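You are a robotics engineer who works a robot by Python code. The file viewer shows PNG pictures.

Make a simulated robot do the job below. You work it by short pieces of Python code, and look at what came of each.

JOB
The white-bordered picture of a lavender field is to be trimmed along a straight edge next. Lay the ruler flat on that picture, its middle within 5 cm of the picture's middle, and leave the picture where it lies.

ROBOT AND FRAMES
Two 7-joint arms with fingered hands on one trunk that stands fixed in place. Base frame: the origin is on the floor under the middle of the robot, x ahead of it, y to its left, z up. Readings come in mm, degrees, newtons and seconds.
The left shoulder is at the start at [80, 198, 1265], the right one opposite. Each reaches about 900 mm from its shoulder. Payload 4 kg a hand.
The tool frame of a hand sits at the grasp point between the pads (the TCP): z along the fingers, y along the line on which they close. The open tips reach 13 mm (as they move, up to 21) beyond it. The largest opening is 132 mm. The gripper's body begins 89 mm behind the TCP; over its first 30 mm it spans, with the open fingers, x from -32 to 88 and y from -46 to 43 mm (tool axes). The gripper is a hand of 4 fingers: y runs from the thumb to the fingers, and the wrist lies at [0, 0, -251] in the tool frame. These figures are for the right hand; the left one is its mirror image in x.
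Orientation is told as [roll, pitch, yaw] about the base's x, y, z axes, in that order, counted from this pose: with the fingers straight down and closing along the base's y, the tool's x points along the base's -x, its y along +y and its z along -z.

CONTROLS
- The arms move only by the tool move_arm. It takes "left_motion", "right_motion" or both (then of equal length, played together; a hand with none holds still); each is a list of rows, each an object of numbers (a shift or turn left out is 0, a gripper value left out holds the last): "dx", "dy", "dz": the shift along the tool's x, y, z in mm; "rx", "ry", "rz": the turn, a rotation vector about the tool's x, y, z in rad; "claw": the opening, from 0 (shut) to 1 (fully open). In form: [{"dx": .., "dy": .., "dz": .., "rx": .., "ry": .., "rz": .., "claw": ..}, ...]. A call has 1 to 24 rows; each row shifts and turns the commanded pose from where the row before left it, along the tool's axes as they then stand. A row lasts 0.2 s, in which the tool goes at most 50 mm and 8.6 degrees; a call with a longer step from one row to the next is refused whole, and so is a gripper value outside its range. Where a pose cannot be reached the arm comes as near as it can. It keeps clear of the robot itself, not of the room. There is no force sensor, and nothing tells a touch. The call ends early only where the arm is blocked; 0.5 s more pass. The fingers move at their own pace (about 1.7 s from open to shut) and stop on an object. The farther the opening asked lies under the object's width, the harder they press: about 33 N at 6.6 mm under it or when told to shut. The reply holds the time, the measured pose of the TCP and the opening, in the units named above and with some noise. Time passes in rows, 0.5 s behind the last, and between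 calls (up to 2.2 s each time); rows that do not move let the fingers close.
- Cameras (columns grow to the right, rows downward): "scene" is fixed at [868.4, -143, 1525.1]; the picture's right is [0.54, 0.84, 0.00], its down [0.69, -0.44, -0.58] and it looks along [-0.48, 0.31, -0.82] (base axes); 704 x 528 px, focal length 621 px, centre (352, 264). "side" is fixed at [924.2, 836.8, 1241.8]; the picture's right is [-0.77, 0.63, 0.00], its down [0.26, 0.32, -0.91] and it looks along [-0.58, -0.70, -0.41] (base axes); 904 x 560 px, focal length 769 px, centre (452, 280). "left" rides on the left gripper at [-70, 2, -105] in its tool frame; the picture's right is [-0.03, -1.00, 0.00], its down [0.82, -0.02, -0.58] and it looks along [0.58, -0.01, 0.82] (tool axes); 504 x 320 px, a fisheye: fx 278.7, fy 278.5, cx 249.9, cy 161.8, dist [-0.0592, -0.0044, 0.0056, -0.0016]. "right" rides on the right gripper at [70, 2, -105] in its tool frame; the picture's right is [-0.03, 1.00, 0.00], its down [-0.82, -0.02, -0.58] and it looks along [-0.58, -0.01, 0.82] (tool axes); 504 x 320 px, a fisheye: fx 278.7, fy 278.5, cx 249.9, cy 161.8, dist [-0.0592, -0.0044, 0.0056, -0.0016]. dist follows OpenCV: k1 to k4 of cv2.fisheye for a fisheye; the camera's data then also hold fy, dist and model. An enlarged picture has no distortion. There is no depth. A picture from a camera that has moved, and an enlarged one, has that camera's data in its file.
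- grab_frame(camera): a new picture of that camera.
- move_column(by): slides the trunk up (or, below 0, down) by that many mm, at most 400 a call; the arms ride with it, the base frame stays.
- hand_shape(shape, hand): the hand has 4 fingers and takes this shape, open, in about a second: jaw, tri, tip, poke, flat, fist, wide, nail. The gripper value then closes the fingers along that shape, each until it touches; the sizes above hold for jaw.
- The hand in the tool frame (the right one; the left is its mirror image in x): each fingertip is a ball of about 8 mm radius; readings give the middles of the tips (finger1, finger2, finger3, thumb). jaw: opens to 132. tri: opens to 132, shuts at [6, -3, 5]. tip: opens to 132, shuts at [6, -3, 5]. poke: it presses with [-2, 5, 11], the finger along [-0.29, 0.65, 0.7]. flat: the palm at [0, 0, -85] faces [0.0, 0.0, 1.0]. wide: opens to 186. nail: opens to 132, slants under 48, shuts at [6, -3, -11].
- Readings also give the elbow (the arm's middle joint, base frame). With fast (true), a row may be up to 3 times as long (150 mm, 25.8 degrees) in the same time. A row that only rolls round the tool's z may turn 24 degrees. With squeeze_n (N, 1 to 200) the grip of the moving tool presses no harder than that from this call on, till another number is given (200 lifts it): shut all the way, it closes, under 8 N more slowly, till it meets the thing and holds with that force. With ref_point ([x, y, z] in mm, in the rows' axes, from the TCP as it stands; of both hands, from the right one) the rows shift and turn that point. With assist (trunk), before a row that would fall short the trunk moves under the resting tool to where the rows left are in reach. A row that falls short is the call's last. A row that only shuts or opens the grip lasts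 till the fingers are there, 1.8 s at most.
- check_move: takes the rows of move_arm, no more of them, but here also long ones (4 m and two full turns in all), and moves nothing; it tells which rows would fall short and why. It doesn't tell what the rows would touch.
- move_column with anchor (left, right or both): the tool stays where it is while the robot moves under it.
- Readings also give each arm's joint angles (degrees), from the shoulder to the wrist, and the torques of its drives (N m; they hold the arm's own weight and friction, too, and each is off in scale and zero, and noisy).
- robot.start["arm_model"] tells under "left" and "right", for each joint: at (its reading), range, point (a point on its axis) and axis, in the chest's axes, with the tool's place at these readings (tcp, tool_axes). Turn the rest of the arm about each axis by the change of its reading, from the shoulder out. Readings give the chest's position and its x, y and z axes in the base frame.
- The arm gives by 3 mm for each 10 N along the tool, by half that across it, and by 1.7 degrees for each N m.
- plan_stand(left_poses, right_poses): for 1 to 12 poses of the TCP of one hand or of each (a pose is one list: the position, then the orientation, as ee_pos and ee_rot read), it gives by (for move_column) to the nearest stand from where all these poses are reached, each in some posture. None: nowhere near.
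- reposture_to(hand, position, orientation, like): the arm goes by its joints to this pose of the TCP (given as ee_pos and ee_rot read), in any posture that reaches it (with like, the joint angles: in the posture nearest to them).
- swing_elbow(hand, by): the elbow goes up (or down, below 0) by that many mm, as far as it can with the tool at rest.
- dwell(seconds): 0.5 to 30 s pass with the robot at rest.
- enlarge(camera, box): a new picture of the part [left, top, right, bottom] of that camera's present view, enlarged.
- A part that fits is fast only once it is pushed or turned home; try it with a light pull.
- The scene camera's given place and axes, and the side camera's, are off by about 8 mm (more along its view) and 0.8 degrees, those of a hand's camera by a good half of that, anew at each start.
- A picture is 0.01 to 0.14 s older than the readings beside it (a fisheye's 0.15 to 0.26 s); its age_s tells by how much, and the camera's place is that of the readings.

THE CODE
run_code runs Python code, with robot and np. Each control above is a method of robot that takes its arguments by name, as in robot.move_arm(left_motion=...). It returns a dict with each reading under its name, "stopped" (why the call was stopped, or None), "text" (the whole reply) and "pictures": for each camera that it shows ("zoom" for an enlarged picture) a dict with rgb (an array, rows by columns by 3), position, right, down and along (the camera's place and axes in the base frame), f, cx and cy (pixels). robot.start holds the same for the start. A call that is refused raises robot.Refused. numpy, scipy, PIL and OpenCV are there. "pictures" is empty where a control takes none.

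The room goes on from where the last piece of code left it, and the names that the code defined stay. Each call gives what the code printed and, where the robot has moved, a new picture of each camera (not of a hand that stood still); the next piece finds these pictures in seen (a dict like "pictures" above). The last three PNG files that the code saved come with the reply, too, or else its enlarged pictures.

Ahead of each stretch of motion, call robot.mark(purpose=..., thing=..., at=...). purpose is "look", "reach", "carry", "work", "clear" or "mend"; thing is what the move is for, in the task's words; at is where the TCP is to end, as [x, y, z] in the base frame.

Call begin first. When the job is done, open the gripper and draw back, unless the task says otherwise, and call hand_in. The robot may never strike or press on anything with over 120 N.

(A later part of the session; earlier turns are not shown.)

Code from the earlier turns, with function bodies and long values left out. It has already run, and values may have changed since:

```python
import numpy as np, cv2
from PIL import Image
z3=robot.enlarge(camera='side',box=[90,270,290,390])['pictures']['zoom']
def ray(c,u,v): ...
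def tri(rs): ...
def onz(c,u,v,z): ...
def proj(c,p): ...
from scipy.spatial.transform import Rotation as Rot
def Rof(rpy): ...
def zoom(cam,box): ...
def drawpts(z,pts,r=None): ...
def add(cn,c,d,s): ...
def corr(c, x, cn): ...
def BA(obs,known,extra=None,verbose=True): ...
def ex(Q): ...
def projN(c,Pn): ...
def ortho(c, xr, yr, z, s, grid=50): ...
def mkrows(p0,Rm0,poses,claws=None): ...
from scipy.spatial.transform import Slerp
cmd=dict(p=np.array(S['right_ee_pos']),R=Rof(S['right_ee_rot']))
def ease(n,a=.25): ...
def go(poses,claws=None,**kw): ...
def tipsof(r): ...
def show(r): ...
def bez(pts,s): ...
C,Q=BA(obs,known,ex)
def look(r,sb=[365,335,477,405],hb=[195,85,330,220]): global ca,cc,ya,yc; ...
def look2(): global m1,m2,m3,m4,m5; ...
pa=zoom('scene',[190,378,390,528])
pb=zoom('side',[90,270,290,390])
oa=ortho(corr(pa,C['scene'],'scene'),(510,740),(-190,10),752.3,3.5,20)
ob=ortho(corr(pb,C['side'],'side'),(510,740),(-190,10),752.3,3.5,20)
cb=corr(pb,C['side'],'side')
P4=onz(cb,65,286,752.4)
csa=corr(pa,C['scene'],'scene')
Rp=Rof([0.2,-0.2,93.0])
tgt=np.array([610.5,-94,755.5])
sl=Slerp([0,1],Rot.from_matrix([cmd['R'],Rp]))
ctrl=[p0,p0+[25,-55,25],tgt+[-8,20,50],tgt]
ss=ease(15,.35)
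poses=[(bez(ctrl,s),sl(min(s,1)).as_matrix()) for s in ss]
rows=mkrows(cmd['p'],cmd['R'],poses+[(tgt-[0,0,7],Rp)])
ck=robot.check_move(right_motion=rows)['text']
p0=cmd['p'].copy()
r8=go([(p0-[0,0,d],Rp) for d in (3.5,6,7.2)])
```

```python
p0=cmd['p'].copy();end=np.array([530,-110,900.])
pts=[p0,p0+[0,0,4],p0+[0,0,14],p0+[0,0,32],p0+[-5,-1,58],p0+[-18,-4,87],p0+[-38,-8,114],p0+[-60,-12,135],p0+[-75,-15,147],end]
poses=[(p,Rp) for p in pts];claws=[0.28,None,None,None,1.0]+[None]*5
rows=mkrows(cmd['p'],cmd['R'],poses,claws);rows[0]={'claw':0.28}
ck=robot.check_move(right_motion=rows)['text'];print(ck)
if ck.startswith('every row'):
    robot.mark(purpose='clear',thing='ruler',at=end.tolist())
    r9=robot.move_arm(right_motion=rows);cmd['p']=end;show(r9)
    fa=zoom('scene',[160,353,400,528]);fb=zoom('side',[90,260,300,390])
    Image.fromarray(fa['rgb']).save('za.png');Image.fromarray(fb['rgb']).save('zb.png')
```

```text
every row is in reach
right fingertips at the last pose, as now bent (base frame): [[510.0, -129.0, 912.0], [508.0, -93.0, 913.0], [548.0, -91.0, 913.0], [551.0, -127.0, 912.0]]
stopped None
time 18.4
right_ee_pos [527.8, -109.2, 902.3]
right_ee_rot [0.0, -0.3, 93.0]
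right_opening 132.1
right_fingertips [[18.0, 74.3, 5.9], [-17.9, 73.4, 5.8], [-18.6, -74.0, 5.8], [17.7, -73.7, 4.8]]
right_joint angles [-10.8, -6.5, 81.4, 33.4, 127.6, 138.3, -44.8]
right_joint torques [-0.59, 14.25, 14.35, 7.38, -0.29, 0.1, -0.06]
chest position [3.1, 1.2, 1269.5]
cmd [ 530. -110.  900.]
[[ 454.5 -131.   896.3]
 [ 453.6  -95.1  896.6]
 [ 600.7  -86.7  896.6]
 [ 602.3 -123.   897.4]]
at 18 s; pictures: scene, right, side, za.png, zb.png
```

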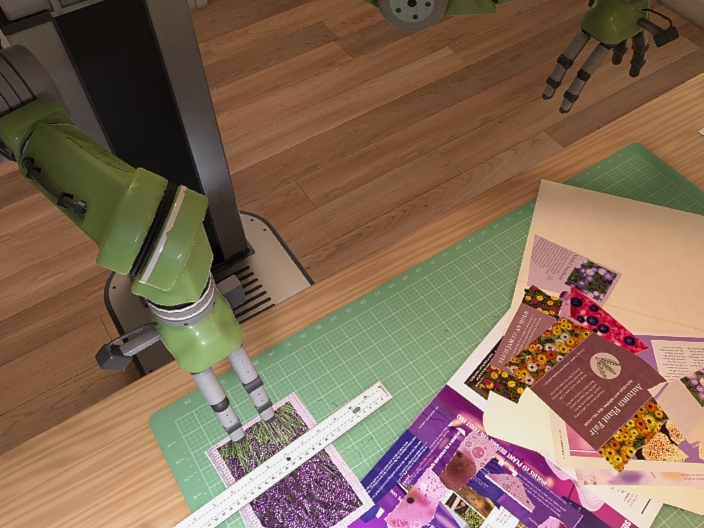

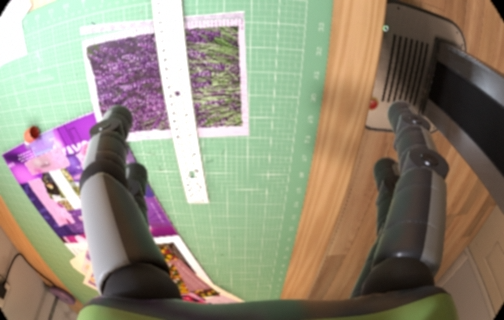

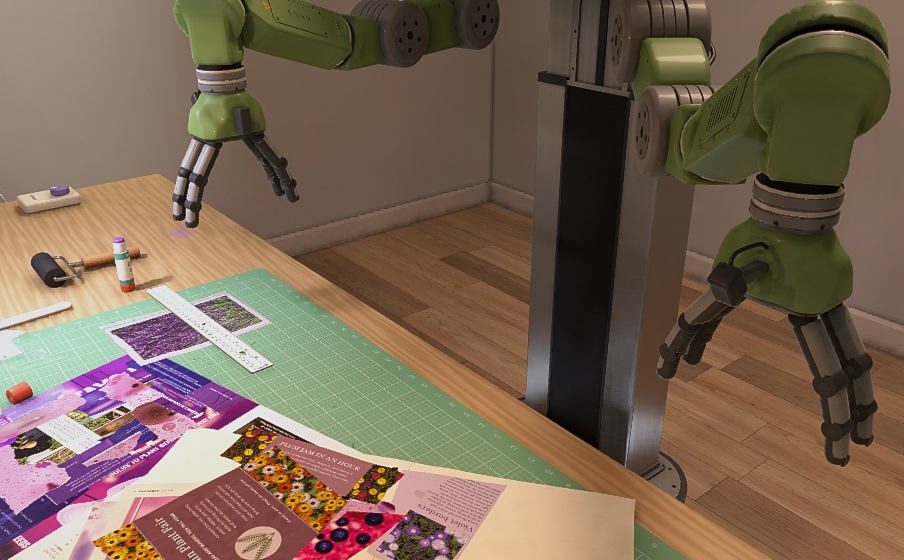

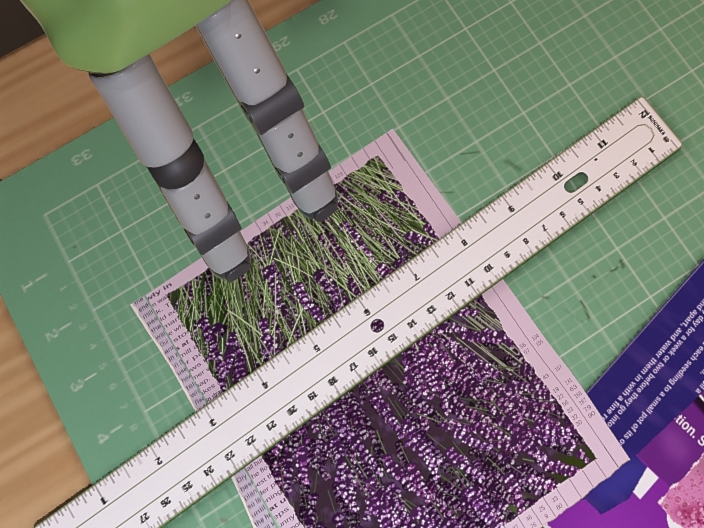

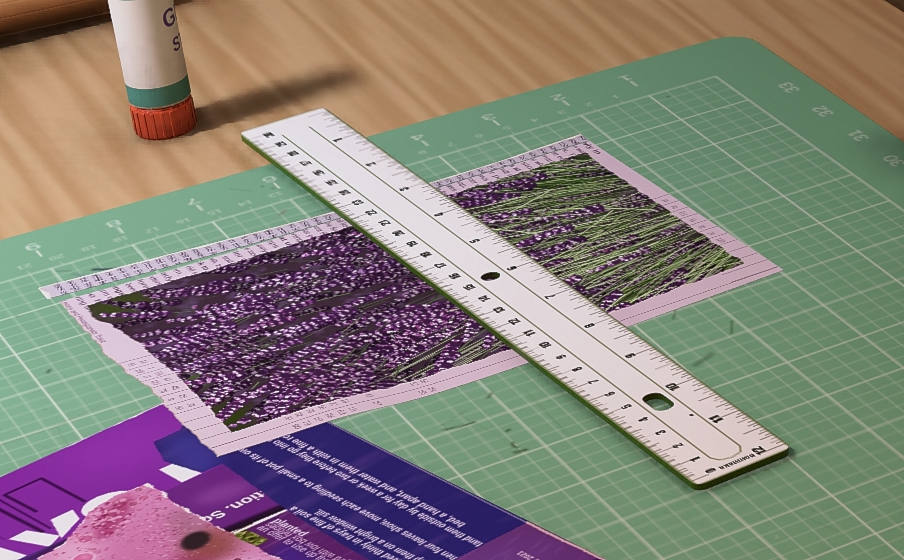

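```python
A=corr(fa,C['scene'],'scene');B=corr(fb,C['side'],'side')
pr=dict(H=((377,325),(490,276)),O=((576,182),(658,402)),C=((682,146),(696,484)),D=((642,96),(791,447)),P1=((393,129),(782,269)),P2=((628,462),(217,456)),P3=((131,304),(581,135)))
F={k:tri([ray(A,*a),ray(B,*b)])[0] for k,(a,b) in pr.items()}
for k in F: print(k,F[k],'was',Q[k])
mid=(Q['P1']+Q['P2']+Q['P3']+P4)/4
print('ruler middle to picture middle, mm',np.linalg.norm((F['H']-mid)[:2]))
print('glue',onz(B,164,129,750),'was',onz(corr(z3,C['side'],'side'),172,100,750))
```

```text
H [610.4 -81.6 754.8] was [479.  232.3 754.1]
O [603.7  24.3 754.7] was [471.  338.5 754.1]
C [615.7  73.5 754.8] was [482.1 388.5 754.2]
D [585.7  72.2 754.8] was [452.4 386.7 753.9]
P1 [536.  -30.9 752.9] was [535.9 -30.7 752.5]
P2 [715.4 -23.9 756.4] was [715.7 -23.3 756.9]
P3 [ 543.1 -165.5  752. ] was [ 542.9 -165.8  752.2]
ruler middle to picture middle, mm 21.35504586821599
glue [ 651.7 -265.8  750. ] was [ 652. -265.  750.]
at 18 s; pictures: none, as the robot has not moved
```

Request:
hand_in()

```text
Handed in.
```

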